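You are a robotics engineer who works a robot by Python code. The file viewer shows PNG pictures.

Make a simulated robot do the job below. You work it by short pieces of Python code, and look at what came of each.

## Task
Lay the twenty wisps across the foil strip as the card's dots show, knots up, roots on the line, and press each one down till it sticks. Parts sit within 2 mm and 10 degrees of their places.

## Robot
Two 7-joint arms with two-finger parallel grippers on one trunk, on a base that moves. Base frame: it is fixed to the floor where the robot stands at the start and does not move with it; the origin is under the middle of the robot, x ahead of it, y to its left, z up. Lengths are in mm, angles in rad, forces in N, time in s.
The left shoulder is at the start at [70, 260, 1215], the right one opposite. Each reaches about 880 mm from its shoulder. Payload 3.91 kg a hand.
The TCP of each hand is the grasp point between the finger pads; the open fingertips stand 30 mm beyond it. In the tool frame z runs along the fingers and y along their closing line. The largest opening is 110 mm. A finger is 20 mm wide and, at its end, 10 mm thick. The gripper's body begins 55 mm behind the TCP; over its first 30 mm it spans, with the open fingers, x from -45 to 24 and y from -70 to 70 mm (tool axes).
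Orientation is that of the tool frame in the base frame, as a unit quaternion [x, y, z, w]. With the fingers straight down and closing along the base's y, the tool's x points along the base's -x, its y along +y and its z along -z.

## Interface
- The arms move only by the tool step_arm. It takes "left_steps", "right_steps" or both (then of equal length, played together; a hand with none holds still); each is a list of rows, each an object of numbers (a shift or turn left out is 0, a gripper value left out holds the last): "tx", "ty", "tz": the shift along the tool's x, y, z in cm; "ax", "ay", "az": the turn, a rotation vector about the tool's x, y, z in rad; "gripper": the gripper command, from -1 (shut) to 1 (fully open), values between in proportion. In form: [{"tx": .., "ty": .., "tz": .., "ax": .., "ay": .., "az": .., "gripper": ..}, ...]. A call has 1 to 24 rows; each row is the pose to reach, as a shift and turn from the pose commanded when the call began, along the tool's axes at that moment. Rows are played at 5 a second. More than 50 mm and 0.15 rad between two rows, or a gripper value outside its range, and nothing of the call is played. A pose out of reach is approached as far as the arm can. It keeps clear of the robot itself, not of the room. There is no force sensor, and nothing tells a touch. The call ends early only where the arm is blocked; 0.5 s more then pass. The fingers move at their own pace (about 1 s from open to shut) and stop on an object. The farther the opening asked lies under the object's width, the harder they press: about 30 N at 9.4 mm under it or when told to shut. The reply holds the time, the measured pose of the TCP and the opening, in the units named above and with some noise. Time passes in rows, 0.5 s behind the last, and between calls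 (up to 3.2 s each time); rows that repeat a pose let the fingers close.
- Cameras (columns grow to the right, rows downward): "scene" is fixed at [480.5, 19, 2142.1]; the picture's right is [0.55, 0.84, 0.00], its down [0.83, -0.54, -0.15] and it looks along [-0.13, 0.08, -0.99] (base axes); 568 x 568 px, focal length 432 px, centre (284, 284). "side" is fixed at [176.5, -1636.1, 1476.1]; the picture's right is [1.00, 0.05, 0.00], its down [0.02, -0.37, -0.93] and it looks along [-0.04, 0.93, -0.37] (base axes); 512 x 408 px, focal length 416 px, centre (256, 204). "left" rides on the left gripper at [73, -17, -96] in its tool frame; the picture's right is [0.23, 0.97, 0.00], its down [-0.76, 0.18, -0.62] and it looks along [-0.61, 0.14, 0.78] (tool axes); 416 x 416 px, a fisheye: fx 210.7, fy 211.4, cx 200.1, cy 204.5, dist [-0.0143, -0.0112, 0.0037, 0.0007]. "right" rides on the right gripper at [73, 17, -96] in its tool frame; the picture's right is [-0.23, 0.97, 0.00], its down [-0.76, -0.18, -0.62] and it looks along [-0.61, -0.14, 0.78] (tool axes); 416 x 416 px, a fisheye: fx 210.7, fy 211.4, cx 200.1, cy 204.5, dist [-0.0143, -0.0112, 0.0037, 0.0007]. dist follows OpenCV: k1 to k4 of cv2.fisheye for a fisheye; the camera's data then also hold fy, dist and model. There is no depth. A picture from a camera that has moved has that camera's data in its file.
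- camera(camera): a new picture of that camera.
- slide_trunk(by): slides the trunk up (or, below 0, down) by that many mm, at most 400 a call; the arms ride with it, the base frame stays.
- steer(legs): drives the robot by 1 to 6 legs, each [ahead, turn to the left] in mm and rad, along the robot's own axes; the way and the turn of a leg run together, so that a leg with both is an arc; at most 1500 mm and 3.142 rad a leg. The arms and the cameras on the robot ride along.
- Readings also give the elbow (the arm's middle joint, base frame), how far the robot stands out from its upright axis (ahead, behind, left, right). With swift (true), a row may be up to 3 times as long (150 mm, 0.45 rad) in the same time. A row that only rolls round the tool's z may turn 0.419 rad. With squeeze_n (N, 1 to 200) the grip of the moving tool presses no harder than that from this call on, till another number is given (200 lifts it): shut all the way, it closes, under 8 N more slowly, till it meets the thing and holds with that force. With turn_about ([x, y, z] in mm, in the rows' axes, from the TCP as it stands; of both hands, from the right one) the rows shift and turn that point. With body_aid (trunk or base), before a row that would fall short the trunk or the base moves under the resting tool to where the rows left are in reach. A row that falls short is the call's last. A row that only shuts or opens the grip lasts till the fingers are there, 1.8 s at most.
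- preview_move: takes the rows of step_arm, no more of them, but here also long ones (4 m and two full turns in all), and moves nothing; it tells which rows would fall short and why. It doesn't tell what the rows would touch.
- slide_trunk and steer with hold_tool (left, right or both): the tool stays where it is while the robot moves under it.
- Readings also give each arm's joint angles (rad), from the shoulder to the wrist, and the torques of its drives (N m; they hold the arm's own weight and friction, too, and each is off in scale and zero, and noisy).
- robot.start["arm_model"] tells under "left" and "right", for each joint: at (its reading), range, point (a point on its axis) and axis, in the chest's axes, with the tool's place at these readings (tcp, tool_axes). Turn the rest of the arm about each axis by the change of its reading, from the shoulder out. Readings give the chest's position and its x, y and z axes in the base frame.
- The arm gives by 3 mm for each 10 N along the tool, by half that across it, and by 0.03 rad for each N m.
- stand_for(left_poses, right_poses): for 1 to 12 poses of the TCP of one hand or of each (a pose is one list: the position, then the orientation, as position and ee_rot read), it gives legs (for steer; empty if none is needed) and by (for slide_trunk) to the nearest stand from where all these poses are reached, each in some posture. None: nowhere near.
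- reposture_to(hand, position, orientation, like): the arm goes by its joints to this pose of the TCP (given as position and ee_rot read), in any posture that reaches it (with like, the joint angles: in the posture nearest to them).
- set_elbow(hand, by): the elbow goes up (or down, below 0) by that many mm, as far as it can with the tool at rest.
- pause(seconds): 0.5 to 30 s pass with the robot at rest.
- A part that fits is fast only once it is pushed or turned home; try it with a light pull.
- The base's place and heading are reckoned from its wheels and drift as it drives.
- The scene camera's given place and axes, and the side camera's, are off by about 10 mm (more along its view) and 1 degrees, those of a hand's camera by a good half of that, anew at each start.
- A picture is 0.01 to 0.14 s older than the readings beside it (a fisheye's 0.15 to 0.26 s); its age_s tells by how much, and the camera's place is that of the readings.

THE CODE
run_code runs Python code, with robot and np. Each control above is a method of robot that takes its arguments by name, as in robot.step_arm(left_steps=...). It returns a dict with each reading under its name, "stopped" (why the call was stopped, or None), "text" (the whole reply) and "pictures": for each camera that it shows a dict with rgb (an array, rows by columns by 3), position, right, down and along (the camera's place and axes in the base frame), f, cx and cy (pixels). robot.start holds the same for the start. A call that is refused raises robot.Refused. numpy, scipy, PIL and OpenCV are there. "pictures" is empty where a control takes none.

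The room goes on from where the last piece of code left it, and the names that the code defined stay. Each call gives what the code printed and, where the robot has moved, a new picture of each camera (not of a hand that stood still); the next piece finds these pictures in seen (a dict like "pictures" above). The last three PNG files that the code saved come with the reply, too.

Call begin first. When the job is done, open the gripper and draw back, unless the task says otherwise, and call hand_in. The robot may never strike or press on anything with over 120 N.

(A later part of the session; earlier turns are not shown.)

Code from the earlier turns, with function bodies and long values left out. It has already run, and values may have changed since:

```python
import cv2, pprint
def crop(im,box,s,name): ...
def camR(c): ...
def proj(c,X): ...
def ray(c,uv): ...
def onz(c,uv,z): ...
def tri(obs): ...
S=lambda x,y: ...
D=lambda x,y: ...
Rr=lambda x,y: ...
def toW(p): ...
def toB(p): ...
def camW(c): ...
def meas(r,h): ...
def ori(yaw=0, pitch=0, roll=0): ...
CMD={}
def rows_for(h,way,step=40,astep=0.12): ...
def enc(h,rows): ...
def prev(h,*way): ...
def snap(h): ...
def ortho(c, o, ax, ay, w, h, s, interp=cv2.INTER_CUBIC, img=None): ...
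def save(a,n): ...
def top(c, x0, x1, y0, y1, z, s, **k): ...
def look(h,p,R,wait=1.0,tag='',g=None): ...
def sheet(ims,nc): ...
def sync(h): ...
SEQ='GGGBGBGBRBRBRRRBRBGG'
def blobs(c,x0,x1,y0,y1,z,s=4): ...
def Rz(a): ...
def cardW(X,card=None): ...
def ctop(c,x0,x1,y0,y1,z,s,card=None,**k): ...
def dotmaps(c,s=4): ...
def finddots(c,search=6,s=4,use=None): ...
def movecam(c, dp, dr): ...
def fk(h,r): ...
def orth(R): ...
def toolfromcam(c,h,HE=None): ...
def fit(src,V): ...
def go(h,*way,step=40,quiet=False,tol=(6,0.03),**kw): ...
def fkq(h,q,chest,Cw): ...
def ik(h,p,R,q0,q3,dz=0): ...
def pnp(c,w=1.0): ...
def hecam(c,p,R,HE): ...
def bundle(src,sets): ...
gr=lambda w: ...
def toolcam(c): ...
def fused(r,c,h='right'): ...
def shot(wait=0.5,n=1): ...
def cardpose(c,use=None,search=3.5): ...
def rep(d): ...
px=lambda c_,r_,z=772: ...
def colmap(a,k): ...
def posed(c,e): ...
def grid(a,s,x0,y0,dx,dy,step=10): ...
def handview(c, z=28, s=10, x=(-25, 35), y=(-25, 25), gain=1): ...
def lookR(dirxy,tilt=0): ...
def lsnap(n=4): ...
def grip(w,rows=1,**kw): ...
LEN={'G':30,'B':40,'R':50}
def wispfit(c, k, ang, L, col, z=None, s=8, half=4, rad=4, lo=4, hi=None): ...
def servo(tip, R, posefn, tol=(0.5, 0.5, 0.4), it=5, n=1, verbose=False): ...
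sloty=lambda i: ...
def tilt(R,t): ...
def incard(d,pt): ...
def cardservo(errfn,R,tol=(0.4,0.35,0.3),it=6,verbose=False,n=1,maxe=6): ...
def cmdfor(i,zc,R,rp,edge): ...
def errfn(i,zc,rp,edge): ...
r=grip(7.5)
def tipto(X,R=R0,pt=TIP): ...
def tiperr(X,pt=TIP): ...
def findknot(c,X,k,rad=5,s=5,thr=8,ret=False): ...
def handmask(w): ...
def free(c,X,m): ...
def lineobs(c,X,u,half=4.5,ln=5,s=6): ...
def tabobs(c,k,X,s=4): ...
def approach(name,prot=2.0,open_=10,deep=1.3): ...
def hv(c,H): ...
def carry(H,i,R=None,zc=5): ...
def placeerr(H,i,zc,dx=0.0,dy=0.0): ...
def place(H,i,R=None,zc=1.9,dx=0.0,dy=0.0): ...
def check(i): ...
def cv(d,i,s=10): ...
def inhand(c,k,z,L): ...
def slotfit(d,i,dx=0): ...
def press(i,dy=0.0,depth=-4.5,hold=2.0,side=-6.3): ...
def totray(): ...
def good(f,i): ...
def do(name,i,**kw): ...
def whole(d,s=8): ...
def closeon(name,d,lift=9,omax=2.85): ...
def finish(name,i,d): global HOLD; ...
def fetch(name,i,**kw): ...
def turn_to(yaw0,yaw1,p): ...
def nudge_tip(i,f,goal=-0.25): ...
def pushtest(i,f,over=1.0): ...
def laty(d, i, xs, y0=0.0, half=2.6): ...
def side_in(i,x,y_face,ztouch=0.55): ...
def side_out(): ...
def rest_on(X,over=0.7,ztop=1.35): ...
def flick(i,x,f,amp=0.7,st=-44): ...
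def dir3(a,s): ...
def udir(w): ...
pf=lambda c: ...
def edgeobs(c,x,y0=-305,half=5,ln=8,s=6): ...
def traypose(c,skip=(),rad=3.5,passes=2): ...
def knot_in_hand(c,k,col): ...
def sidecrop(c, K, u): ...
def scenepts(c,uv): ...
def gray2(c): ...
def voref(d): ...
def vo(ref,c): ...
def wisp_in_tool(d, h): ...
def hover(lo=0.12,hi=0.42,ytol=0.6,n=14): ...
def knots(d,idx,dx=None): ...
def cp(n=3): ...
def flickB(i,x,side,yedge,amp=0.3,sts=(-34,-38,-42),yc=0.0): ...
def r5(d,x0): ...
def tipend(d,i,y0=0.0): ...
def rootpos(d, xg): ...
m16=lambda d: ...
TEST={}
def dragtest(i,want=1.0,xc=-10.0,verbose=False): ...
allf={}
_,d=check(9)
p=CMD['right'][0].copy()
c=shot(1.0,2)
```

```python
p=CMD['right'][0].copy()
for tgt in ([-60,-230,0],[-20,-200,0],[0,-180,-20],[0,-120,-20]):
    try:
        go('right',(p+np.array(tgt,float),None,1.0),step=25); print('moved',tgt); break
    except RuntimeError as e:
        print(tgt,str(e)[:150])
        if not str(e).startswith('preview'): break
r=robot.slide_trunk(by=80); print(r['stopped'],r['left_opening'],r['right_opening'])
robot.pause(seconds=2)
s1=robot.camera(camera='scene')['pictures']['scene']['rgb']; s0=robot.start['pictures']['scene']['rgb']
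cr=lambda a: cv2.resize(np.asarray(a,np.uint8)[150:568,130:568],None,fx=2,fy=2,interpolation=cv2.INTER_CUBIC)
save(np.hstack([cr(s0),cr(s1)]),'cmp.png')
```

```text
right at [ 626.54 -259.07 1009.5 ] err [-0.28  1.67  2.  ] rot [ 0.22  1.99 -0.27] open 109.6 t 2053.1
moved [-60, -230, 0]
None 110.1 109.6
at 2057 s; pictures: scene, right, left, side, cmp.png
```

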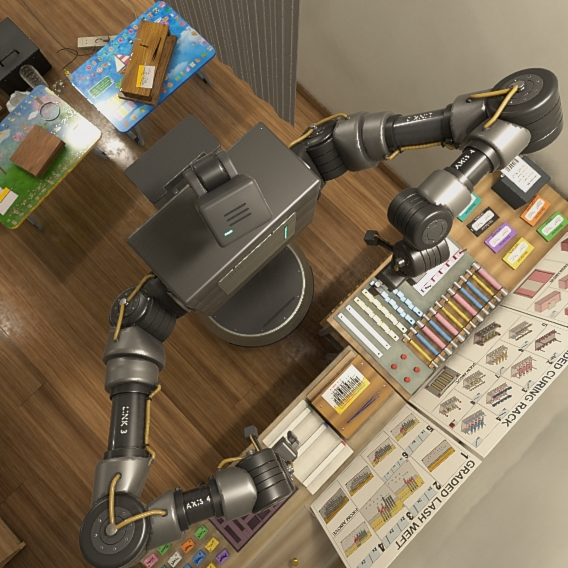

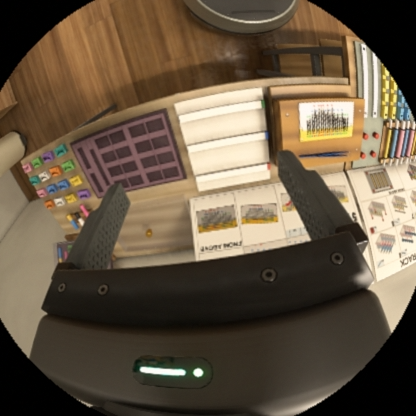

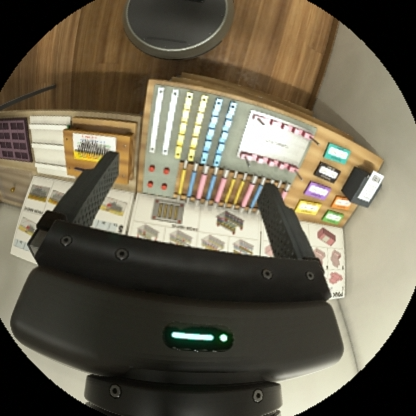

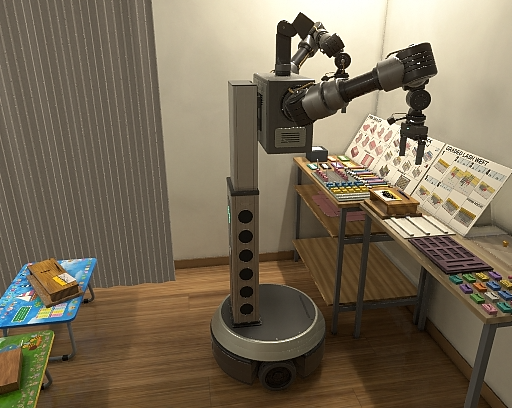

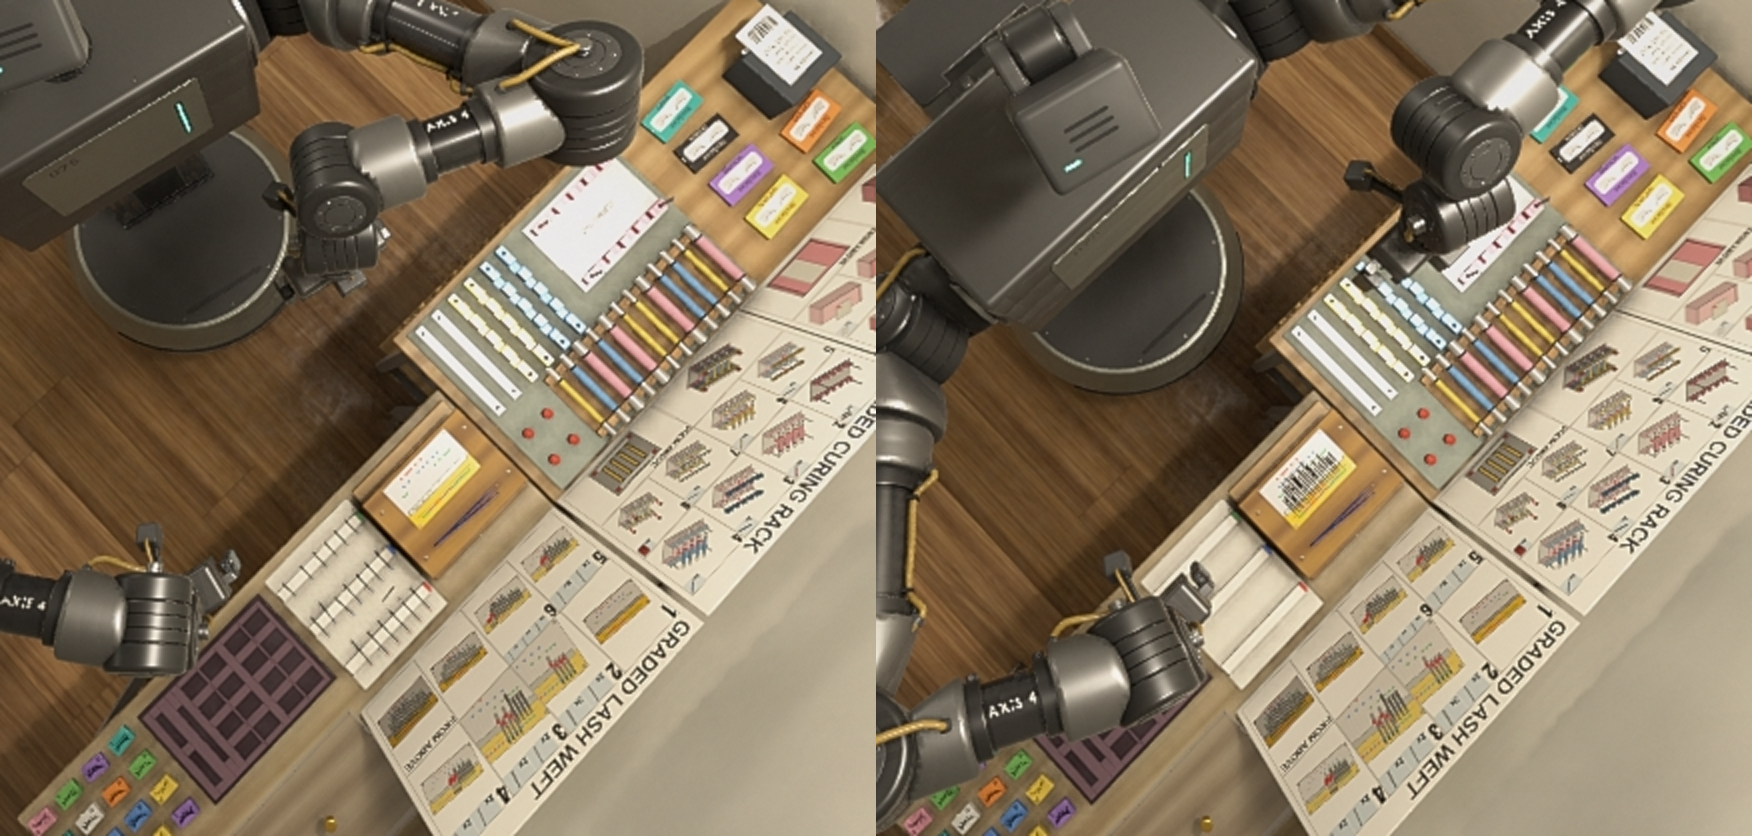

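Request:
hand_in()

```text
Handed in.
```

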